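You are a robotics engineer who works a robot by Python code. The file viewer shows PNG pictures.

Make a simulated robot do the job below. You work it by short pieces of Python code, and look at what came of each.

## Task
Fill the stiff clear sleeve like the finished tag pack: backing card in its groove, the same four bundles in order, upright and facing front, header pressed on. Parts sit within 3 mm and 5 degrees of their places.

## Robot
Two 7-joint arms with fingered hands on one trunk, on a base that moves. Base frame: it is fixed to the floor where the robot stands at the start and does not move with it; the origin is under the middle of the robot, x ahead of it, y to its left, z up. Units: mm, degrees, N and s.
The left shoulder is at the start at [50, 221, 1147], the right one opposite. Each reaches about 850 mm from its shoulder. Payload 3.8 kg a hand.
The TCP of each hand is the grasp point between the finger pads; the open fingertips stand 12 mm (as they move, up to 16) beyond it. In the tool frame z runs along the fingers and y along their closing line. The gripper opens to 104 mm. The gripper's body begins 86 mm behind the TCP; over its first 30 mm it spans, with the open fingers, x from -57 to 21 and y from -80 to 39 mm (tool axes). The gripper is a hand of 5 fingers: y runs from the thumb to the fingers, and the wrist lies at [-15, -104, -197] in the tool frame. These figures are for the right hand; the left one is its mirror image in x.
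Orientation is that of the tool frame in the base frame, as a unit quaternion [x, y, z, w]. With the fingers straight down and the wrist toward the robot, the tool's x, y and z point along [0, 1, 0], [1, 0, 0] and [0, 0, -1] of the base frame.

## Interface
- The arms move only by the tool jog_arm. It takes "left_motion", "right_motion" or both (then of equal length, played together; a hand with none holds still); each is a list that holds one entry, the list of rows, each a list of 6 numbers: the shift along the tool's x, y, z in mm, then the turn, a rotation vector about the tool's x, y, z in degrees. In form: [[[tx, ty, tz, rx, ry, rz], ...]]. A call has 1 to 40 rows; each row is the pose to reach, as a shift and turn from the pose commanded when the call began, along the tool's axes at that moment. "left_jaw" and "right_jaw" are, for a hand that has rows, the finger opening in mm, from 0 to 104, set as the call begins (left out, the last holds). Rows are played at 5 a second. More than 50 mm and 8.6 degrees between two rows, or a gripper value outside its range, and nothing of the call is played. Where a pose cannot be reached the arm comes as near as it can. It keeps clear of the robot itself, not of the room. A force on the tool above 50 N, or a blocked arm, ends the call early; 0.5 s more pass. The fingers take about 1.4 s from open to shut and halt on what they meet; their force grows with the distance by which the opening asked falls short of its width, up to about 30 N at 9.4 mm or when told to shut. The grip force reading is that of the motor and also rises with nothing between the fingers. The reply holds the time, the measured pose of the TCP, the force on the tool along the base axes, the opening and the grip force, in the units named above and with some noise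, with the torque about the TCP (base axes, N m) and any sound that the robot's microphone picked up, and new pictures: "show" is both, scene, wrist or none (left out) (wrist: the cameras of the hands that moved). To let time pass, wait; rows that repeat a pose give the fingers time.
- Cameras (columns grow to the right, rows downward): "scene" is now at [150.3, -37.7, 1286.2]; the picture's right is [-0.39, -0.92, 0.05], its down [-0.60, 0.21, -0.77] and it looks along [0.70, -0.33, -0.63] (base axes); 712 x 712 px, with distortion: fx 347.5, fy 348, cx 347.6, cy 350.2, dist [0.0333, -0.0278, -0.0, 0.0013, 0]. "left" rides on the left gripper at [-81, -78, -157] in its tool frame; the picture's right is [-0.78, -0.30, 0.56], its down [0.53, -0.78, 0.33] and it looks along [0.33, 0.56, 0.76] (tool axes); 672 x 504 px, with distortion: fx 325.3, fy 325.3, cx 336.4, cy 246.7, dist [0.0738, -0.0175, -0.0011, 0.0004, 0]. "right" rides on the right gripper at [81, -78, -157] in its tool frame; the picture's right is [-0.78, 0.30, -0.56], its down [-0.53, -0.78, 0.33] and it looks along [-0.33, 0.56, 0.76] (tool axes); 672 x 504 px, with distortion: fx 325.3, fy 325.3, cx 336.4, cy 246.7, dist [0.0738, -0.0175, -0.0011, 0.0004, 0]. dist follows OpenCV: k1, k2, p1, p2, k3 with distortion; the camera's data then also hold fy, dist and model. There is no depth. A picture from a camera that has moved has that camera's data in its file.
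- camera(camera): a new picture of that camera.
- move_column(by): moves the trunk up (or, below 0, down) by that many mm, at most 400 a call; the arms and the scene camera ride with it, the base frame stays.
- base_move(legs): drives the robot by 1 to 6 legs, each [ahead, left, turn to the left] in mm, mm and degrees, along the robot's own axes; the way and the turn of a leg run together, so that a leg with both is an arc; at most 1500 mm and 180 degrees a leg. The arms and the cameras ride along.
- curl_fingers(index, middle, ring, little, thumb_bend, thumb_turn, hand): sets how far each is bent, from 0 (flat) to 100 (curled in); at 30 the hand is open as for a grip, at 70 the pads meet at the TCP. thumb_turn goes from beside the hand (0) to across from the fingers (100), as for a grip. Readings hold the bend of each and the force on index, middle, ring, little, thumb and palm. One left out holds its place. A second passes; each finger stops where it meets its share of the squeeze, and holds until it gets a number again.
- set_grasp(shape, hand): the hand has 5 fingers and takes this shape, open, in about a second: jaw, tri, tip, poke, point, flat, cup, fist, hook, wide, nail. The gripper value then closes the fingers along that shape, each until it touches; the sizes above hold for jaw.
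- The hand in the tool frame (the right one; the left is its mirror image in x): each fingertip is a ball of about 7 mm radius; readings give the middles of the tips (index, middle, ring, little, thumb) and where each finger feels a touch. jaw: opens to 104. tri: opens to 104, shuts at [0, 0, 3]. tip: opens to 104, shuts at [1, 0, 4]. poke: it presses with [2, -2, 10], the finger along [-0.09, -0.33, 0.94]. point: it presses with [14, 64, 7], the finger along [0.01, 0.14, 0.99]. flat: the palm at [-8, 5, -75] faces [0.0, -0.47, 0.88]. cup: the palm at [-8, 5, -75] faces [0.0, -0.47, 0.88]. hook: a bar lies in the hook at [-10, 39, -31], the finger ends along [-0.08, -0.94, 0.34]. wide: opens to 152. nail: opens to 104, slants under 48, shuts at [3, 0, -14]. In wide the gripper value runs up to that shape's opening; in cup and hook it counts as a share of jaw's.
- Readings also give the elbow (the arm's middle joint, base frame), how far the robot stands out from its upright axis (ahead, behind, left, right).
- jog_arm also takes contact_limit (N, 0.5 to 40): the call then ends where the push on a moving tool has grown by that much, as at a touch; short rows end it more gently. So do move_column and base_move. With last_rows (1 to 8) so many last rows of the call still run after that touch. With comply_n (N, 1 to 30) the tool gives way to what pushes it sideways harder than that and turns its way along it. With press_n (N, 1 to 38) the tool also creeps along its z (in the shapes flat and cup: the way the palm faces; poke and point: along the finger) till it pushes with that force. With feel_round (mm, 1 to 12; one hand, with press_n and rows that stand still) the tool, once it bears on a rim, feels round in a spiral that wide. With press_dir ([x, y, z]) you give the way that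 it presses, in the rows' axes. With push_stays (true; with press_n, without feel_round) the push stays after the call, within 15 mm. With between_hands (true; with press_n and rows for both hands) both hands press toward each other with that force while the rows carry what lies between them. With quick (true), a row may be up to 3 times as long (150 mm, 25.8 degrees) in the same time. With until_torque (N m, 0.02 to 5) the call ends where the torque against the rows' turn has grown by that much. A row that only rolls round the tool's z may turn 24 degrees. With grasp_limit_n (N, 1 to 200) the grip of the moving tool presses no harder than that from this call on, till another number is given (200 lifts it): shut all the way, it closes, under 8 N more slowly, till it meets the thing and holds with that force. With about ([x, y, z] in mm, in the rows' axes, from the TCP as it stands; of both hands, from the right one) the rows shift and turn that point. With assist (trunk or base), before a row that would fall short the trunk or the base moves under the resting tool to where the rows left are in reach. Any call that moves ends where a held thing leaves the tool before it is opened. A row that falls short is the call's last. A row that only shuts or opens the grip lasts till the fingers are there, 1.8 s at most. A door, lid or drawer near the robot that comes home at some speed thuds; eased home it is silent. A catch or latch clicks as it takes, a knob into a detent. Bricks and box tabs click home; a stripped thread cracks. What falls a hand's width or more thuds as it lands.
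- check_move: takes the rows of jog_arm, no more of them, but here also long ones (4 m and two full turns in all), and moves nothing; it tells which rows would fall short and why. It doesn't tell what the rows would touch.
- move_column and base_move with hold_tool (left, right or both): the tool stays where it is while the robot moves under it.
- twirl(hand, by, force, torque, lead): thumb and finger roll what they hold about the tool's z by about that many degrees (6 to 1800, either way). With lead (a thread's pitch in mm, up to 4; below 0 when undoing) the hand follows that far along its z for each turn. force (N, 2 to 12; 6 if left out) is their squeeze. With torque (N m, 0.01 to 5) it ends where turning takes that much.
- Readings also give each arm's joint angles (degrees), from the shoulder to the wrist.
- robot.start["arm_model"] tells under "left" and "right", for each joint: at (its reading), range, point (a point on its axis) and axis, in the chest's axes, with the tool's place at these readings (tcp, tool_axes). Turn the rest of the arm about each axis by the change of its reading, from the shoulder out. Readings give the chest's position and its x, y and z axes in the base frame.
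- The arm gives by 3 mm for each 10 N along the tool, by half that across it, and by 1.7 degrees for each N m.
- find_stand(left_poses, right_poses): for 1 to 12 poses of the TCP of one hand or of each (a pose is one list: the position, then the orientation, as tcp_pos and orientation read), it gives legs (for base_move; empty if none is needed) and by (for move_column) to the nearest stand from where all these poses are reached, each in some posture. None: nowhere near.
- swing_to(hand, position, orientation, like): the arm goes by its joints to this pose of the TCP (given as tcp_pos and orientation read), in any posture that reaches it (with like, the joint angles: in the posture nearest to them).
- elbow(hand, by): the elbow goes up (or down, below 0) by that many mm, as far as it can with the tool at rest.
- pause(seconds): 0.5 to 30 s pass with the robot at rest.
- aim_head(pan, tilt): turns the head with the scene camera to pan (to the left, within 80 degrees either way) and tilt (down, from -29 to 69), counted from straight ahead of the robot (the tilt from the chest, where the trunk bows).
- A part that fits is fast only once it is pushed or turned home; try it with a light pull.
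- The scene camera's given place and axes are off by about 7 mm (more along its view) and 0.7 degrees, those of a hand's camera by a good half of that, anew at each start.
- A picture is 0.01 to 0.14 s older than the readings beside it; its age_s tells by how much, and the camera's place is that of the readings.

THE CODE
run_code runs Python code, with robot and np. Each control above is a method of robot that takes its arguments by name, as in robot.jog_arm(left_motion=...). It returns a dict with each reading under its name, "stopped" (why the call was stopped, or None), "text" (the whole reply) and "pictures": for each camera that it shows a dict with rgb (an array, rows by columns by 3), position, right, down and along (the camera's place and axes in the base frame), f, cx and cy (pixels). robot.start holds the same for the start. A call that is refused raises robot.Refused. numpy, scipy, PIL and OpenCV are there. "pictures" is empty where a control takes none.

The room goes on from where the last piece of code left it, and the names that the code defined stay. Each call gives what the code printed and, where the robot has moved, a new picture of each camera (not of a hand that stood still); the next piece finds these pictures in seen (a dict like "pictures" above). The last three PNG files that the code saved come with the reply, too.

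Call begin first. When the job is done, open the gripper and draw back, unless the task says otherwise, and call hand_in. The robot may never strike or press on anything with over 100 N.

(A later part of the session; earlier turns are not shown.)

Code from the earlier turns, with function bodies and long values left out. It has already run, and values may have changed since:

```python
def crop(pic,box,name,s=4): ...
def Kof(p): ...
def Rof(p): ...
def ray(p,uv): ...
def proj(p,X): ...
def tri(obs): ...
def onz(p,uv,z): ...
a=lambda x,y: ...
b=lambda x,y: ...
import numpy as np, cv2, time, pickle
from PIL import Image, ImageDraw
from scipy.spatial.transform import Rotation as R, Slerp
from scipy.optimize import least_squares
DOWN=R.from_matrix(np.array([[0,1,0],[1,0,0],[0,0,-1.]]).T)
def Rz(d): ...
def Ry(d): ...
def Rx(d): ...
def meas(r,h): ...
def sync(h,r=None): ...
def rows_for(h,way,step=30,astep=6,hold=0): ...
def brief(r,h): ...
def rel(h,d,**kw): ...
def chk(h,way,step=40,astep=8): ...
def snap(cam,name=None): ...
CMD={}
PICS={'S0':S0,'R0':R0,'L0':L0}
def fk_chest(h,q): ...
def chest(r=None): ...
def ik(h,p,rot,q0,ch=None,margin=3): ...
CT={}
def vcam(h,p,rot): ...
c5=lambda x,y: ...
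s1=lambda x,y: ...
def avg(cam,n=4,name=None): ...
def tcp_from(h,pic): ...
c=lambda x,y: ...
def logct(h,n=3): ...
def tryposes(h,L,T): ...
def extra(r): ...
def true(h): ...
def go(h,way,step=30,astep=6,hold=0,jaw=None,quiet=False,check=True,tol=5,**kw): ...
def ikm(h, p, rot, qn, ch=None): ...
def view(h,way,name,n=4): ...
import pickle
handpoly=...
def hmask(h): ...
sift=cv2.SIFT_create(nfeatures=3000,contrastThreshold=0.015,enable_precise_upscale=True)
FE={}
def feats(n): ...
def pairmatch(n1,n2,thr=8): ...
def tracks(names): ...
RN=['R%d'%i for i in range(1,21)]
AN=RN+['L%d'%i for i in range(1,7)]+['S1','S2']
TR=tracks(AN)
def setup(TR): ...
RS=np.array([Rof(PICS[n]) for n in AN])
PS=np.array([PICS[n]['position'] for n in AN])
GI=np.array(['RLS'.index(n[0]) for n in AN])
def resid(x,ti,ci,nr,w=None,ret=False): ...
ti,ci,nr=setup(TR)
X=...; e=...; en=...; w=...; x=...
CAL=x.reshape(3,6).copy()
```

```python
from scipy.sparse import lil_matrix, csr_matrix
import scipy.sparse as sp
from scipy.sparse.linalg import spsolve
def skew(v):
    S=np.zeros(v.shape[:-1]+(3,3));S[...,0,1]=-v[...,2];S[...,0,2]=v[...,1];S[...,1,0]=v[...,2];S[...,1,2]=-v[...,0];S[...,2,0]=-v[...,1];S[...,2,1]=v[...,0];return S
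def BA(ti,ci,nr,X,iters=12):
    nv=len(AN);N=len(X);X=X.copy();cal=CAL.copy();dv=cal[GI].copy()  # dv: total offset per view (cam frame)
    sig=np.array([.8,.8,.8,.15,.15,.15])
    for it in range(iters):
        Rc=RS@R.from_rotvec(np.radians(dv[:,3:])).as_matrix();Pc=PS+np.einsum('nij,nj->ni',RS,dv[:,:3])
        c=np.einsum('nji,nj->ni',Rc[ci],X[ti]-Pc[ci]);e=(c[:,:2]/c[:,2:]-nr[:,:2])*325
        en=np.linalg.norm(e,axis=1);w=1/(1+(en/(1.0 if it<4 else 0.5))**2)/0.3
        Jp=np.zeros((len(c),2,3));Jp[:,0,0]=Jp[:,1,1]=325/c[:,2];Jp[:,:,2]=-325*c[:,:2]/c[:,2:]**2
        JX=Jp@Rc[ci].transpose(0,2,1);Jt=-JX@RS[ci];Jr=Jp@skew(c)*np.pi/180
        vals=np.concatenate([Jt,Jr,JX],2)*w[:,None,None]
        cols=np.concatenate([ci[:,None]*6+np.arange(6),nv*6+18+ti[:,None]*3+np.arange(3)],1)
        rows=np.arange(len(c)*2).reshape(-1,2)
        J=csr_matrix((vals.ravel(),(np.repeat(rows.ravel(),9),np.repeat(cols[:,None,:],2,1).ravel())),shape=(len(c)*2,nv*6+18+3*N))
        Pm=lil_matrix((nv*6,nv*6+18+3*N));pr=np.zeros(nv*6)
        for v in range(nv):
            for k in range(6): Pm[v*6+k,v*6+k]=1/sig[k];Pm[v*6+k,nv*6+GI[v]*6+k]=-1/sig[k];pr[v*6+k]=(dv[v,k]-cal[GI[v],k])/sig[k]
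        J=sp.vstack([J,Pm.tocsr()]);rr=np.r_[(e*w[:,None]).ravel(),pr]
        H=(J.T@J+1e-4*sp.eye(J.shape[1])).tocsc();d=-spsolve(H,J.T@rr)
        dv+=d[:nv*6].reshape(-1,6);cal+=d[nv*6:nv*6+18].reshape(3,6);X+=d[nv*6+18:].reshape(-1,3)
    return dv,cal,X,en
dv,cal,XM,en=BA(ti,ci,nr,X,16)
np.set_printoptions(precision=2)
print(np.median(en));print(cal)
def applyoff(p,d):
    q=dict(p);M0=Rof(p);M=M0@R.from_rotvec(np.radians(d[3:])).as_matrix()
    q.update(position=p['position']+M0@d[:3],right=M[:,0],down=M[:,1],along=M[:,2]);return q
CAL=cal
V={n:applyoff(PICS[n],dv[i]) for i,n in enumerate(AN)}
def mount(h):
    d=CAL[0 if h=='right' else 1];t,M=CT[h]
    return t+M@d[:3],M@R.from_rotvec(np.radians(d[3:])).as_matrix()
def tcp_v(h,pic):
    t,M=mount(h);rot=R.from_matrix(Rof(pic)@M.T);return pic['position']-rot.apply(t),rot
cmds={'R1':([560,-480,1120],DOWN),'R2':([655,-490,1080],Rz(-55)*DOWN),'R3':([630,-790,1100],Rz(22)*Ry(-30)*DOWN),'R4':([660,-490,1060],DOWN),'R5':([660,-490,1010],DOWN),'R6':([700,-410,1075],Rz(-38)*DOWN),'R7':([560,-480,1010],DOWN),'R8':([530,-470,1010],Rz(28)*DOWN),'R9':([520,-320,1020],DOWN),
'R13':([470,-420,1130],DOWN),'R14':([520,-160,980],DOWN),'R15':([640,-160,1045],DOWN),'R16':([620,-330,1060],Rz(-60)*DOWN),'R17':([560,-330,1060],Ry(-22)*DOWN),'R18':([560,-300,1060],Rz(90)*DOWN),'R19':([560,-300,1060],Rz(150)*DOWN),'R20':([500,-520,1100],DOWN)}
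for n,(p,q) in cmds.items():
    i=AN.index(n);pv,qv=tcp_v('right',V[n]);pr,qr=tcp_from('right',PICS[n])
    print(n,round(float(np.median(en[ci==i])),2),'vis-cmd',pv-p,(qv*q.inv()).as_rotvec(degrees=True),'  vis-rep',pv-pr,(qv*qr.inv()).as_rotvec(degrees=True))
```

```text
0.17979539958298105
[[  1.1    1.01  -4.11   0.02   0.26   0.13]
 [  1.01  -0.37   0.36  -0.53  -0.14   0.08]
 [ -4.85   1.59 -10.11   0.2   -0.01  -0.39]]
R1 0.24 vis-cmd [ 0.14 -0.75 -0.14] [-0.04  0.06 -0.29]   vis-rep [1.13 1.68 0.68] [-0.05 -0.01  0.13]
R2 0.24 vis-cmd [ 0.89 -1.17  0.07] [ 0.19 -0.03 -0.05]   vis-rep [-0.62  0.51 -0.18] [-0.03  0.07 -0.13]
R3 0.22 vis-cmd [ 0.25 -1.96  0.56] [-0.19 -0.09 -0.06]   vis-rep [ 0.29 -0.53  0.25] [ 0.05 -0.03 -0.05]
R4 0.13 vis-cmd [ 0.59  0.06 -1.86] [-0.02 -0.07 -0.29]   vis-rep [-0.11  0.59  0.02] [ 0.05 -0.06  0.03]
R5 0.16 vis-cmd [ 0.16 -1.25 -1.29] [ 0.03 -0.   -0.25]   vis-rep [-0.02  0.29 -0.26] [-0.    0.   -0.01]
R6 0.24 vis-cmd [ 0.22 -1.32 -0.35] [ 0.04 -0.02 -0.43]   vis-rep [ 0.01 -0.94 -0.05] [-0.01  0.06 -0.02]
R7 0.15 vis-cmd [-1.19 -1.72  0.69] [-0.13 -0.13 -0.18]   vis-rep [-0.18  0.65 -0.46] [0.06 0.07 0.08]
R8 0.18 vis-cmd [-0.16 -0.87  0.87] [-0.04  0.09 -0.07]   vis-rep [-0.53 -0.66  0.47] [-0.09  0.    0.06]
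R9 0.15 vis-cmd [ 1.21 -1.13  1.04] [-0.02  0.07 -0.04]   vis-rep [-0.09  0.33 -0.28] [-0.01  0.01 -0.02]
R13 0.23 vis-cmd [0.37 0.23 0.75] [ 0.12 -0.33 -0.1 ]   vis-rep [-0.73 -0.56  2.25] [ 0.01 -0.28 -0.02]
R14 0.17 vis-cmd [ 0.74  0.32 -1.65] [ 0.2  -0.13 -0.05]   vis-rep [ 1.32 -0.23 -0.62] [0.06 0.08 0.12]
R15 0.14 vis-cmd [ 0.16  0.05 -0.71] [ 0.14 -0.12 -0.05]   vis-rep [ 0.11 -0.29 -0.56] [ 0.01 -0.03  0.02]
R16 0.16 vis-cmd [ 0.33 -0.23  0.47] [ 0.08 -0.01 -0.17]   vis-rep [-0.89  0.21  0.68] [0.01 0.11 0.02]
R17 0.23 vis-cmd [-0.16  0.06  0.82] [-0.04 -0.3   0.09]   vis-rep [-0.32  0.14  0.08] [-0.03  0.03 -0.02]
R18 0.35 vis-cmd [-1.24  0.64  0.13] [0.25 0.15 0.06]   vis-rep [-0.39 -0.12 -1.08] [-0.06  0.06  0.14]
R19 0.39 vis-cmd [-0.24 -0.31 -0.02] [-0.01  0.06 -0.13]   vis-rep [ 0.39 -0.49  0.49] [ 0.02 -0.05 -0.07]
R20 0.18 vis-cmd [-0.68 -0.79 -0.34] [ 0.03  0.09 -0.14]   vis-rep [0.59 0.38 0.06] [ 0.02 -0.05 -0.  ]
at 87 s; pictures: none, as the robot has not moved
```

```python
np.set_printoptions(precision=1)
MD=[];MI=[];good=np.zeros(len(XM),bool)
for j,t in enumerate(TR):
    ee=en[ti==j];Xj=XM[j]
    mov=(500<Xj[0]<665 and -320<Xj[1]<0 and Xj[2]>822)
    if (ee<0.6).sum()>=3 and not mov:
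        good[j]=True
        for (n,uv),e_ in zip(t,ee):
            if e_<0.8:
                u,d,_=feats(n)
                for k in np.where(np.abs(u-np.array(uv)).max(1)<0.011)[0]: MD.append(d[k]);MI.append(j)
MD=np.array(MD);MI=np.array(MI);print(good.sum(),len(MD))
def loc(pic,cam,quiet=False):
    g={'right':0,'left':1,'scene':2}[cam];d0=CAL[g].copy()
    k,d=sift.detectAndCompute(cv2.cvtColor(pic['rgb'],cv2.COLOR_RGB2GRAY),None)
    uv=np.array([x.pt for x in k]);p0=applyoff(pic,d0);pr=proj(p0,XM);front=(XM-p0['position'])@p0['along']>50
    ms=cv2.BFMatcher().knnMatch(d,MD,k=3);pairs={}
    for mm in ms:
        for m in mm:
            j=MI[m.trainIdx]
            if m.distance<280 and front[j] and np.linalg.norm(pr[j]-uv[m.queryIdx])<6:
                if j not in pairs or pairs[j][0]>m.distance: pairs[j]=(m.distance,m.queryIdx)
    if len(pairs)<6:
        print('loc: few',len(pairs));return p0
    J=np.array(list(pairs));U=uv[[pairs[j][1] for j in J]];sig=np.array([.8,.8,.8,.13,.13,.13])
    x=d0.copy();w=np.ones(len(J))*0.5
    for it in range(6):
        s=least_squares(lambda x:np.r_[((proj(applyoff(pic,x),XM[J])-U)*w[:,None]).ravel()/0.35,(x-d0)/sig],x);x=s.x
        e=np.linalg.norm(proj(applyoff(pic,x),XM[J])-U,axis=1);w=1/(1+(e/(1.0 if it<2 else 0.5))**2)
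    if not quiet: print('loc',cam,len(J),(e<0.6).sum(),round(float(np.median(e)),2),np.array2string(x-d0,precision=2))
    return applyoff(pic,x)
def look(cam,name=None,n=3,quiet=False):
    p=loc(avg(cam,n,name),cam,quiet)
    if name: V[name]=p
    return p
def ortho(p,o,u,v,ur,vr,s=8,grid=10,gain=None):
    # image of plane o+a*u+b*v ; a in ur (left->right), b in vr (top->bottom)
    W=int(abs(ur[1]-ur[0])*s);H=int(abs(vr[1]-vr[0])*s)
    aa=ur[0]+np.sign(ur[1]-ur[0])*(np.arange(W)+.5)/s;bb=vr[0]+np.sign(vr[1]-vr[0])*(np.arange(H)+.5)/s
    X=np.array(o,float)+aa[None,:,None]*np.array(u,float)+bb[:,None,None]*np.array(v,float)
    c=(X-p['position'])@Rof(p);xn=c[...,0]/c[...,2];yn=c[...,1]/c[...,2];k1,k2,p1,p2,k3=p['dist'];r2=np.minimum(xn*xn+yn*yn,3)
    f=1+k1*r2+k2*r2*r2;xd=xn*f+2*p1*xn*yn+p2*(r2+2*xn*xn);yd=yn*f+p1*(r2+2*yn*yn)+2*p2*xn*yn
    im=cv2.remap(p['rgb'],(xd*p['f']+p['cx']).astype(np.float32),(yd*p['fy']+p['cy']).astype(np.float32),cv2.INTER_CUBIC)
    if gain:
        lo,hi=np.percentile(im[im.sum(2)>0],[1,99.5]) if (im.sum(2)>0).any() else (0,255);im=np.clip((im.astype(float)-lo)*255/(hi-lo+1e-6),0,255).astype(np.uint8)
    I=Image.fromarray(im);D=ImageDraw.Draw(I)
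    if grid:
        ga=np.arange(np.ceil(min(ur)/grid)*grid,max(ur)+.01,grid);gb=np.arange(np.ceil(min(vr)/grid)*grid,max(vr)+.01,grid)
        for a_ in ga:
            xx=abs(a_-ur[0])*s;D.text((xx+2,1),'%g'%a_,fill=(255,255,0))
            for b_ in gb:
                yy=abs(b_-vr[0])*s;D.line([xx-2,yy,xx+2,yy],fill=(255,0,0));D.line([xx,yy-2,xx,yy+2],fill=(255,0,0))
        for b_ in gb: D.text((1,abs(b_-vr[0])*s+1),'%g'%b_,fill=(0,255,255))
    return I
def topv(p,z,yr,xr,**k): return ortho(p,[0,0,z],[0,1,0],[1,0,0],yr,xr,**k)
def frontv(p,x,yr,zr,**k): return ortho(p,[x,0,0],[0,1,0],[0,0,1],yr,zr,**k)
def sidev(p,y,xr,zr,**k): return ortho(p,[0,y,0],[1,0,0],[0,0,1],xr,zr,**k)
def sheet(ims,name,cols=1,labels=None):
    W=max(i.width for i in ims);H=max(i.height for i in ims);rows=-(-len(ims)//cols)
    S=Image.new('RGB',(W*cols+4*(cols-1),H*rows+4*(rows-1)),(255,255,255));D=ImageDraw.Draw(S)
    for k,i in enumerate(ims):
        S.paste(i,((k%cols)*(W+4),(k//cols)*(H+4)))
        if labels: D.text(((k%cols)*(W+4)+W-50,(k//cols)*(H+4)+H-14),labels[k],fill=(0,255,0))
    S.save(name)
cr=lambda x0,y0,s:(lambda x,y:(x0+(x+.5)/s-.5,y0+(y+.5)/s-.5))
c4=cr(0,290,5);c5_=cr(0,280,5);c6=cr(0,300,3);c7=cr(90,160,5);c8=cr(120,130,5)
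print('ribL top',tri([(V['R4'],c4(196,290)),(V['R5'],c5_(128,268)),(V['R6'],c6(712,592)),(V['R7'],c7(438,174)),(V['R8'],c8(822,234))]))
print('ribR top',tri([(V['R4'],c4(842,540)),(V['R5'],c5_(922,582)),(V['R6'],c6(972,451)),(V['R7'],c7(912,480)),(V['R8'],c8(1057,610))]))
print('BL corner',tri([(V['R4'],c4(210,240)),(V['R5'],c5_(140,205)),(V['R7'],c7(440,124))]))
print('BR corner',tri([(V['R4'],c4(880,515)),(V['R5'],c5_(966,553)),(V['R7'],c7(952,458))]))
print('FL corner',tri([(V['R4'],c4(42,425)),(V['R7'],c7(347,228)),(V['R8'],c8(752,232))]))
print('FR corner',tri([(V['R4'],c4(778,680)),(V['R5'],c5_(850,758)),(V['R7'],c7(893,565))]))
print('screwBL',tri([(V['R4'],c4(229,178)),(V['R5'],c5_(197,171)),(V['R6'],c6(460,448)),(V['R7'],c7(217,339)),(V['R8'],c8(560,408))]))
print('screwBR',tri([(V['R4'],c4(913,459)),(V['R5'],c5_(966,494)),(V['R6'],c6(825,305)),(V['R7'],c7(792,664)),(V['R8'],c8(854,860))]))
print('screwFR',tri([(V['R4'],c4(718,798)),(V['R5'],c5_(751,876)),(V['R7'],c7(655,918)),(V['R8'],c8(651,1012))]))
```

```text
591 4531
ribL top (array([ 594.3, -374.6,  961.3]), [0.6, 0.5, 0.2, 0.6, 0.4])
ribR top (array([ 593. , -448.9,  960.4]), [0.5, 0.9, 0.4, 0.3, 0.6])
BL corner (array([ 598.7, -372.2,  964.8]), [0.1, 0.1, 0.0])
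BR corner (array([ 596.5, -451.3,  965.8]), [0.1, 0.2, 0.0])
FL corner (array([ 578.3, -372.2,  966.8]), [0.1, 0.2, 0.1])
FR corner (array([ 577.1, -450.5,  965.6]), [0.3, 0.4, 0.1])
screwBL (array([ 620.2, -345.8,  809.6]), [0.1, 0.2, 0.2, 0.1, 0.1])
screwBR (array([ 618.1, -477.9,  809.6]), [0.1, 0.2, 0.1, 0.0, 0.1])
screwFR (array([ 556.1, -477.2,  809.4]), [0.1, 0.1, 0.3, 0.2])
at 87 s; pictures: none, as the robot has not moved
```

```python
ns=['R4','R5','R7','R8','R19','R18']
sheet([topv(V[n],965.5,(-364,-460),(606,570),s=9,grid=5,gain=True) for n in ns],'a.png',2,ns)
ns=['R7','R8','R6','L2','L4','R17']
sheet([frontv(V[n],594,(-360,-465),(980,930),s=8,grid=5,gain=True) for n in ns],'b.png',2,ns)
```

```text
at 87 s; pictures: a.png, b.png
```

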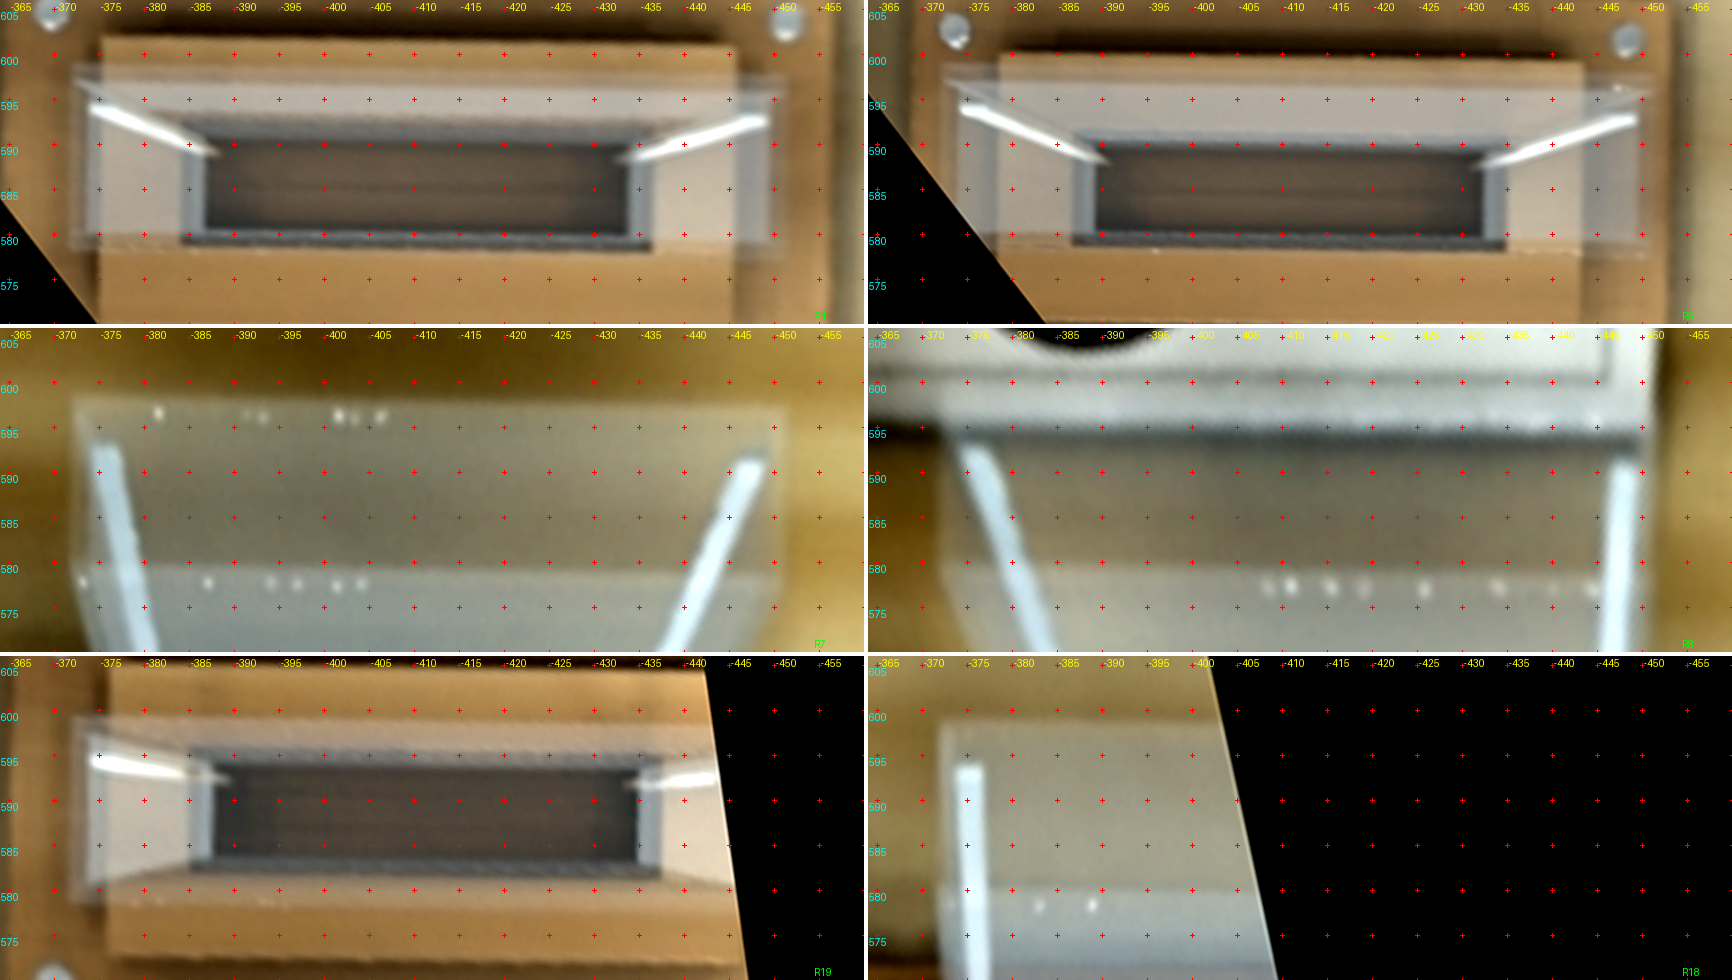

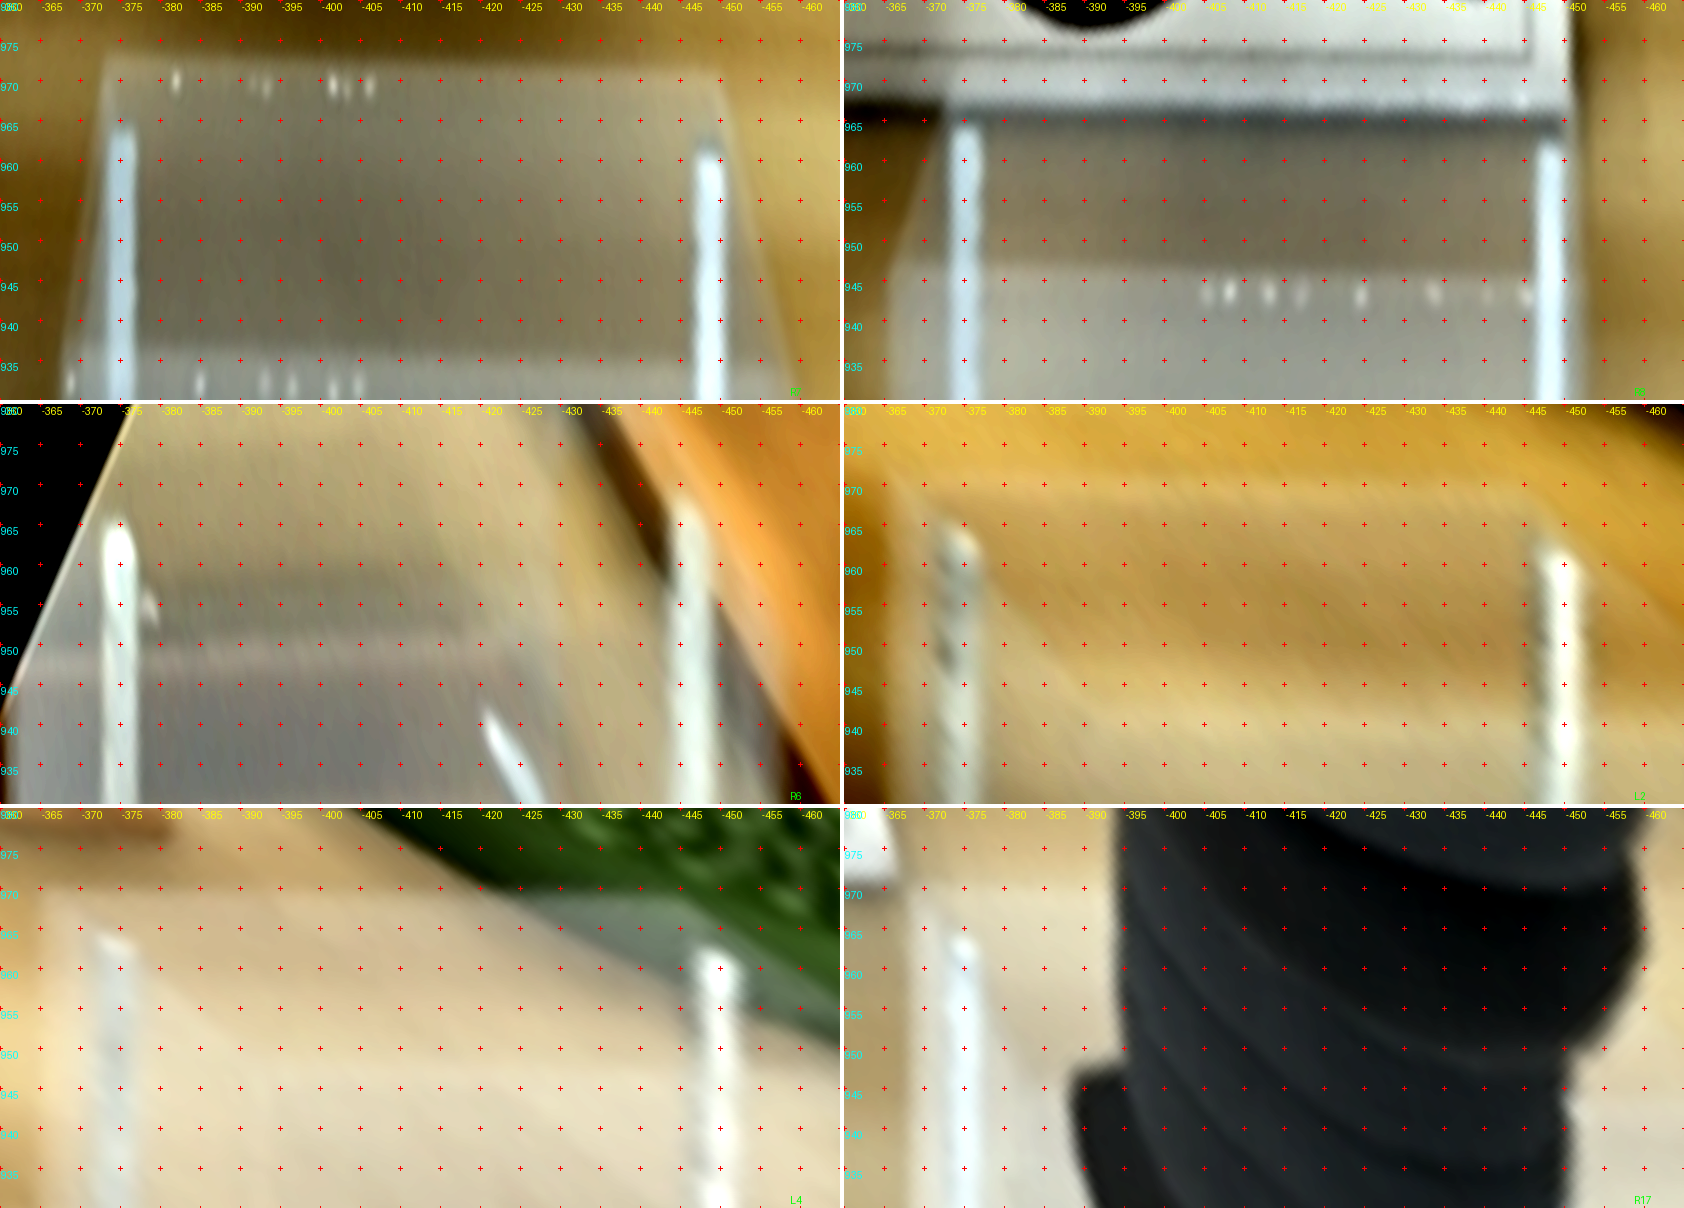

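```python
def zoom(p,X,half=20,s=8,marks=None):
    uv=proj(p,X)[0];x0,y0=int(round(uv[0]))-half,int(round(uv[1]))-half
    im=Image.fromarray(p['rgb']).crop((x0,y0,x0+2*half,y0+2*half)).resize((2*half*s,)*2,Image.BICUBIC);D=ImageDraw.Draw(im)
    for m in proj(p,X if marks is None else marks):
        xx,yy=(m[0]-x0+.5)*s,(m[1]-y0+.5)*s;D.ellipse([xx-2,yy-2,xx+2,yy+2],outline=(255,0,0))
    return im
c9=cr(0,0,2);cL=cr(0,0,1.5)
print('cardTL',tri([(V['R9'],c9(539,234)),(V['R8'],(254,1)),(V['R13'],(164,94)),(V['R1'],(22,83))]))
print('cardTR',tri([(V['R9'],c9(678,346)),(V['R8'],(300,78)),(V['R13'],(228,143)),(V['R1'],(119,148)),(V['L2'],cL(513,233)),(V['L4'],cL(574,357))]))
ns=['R9','R13','R8','L2','L4','R1']
sheet([frontv(V[n],651,(-225,-320),(990,850),s=5,grid=10) for n in ns],'a.png',3,ns)
ns=['R14','R15','L1']
sheet([topv(V[n],868,(-10,-325),(665,570),s=5,grid=10,gain=True) for n in ns],'b.png',1,ns)
```

```text
cardTL (array([ 657.6, -232.3,  980.2]), [0.5, 0.5, 1.2, 0.3])
cardTR (array([ 655.9, -305.9,  978.6]), [2.4, 1.3, 1.5, 0.4, 1.0, 1.3])
at 87 s; pictures: a.png, b.png
```

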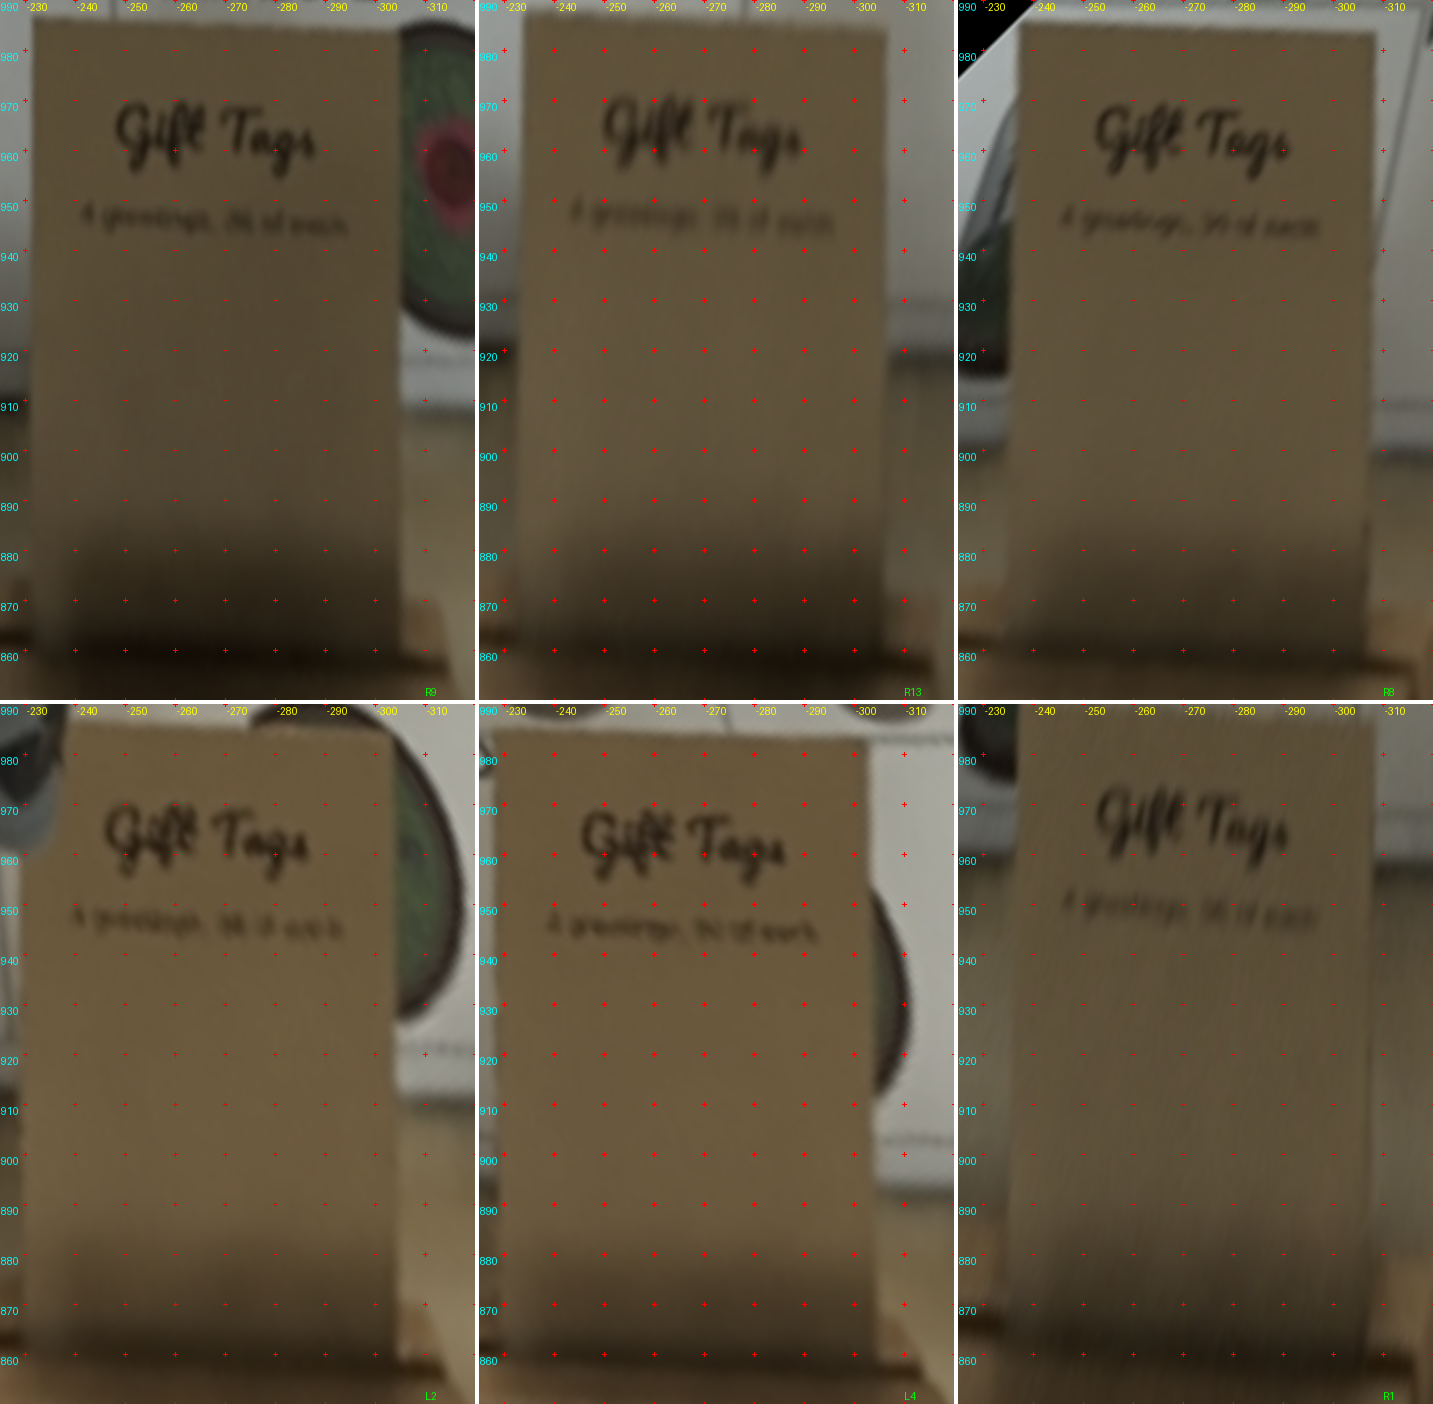

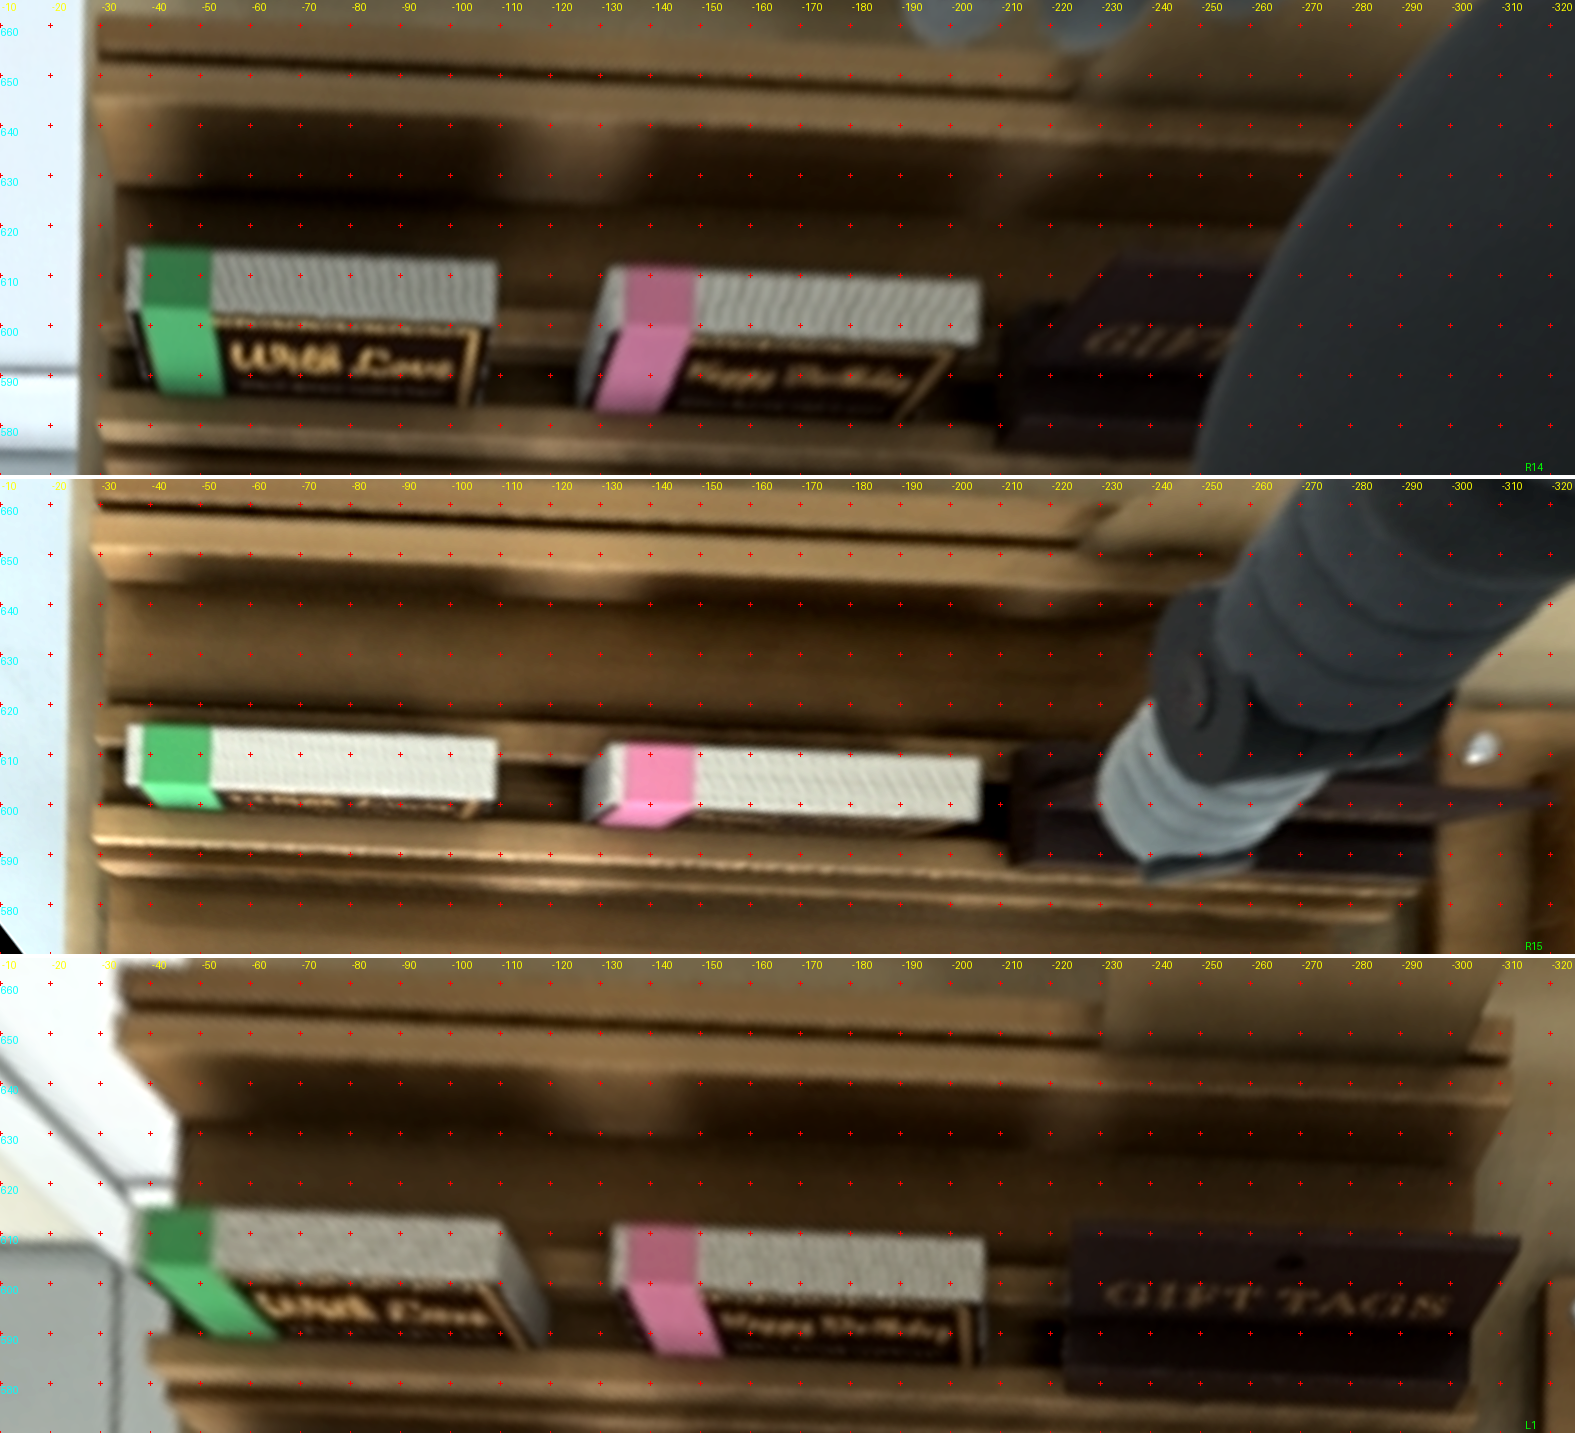

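```python
ns=['R14','R15','L2','R18']
sheet([topv(V[n],847,(-10,-325),(570,505),s=5,grid=10,gain=True) for n in ns],'a.png',1,ns)
ns=['R8','R19','R12','R20']
sheet([sidev(V[n],-316,(505,675),(900,790),s=5,grid=10,gain=True) for n in ns],'b.png',2,ns)
ns=['L6','L4','S1']
sheet([frontv(V[n],535,(-20,-320),(860,795),s=5,grid=10,gain=True) for n in ns],'c.png',1,ns)
```

```text
at 87 s; pictures: a.png, b.png, c.png
```

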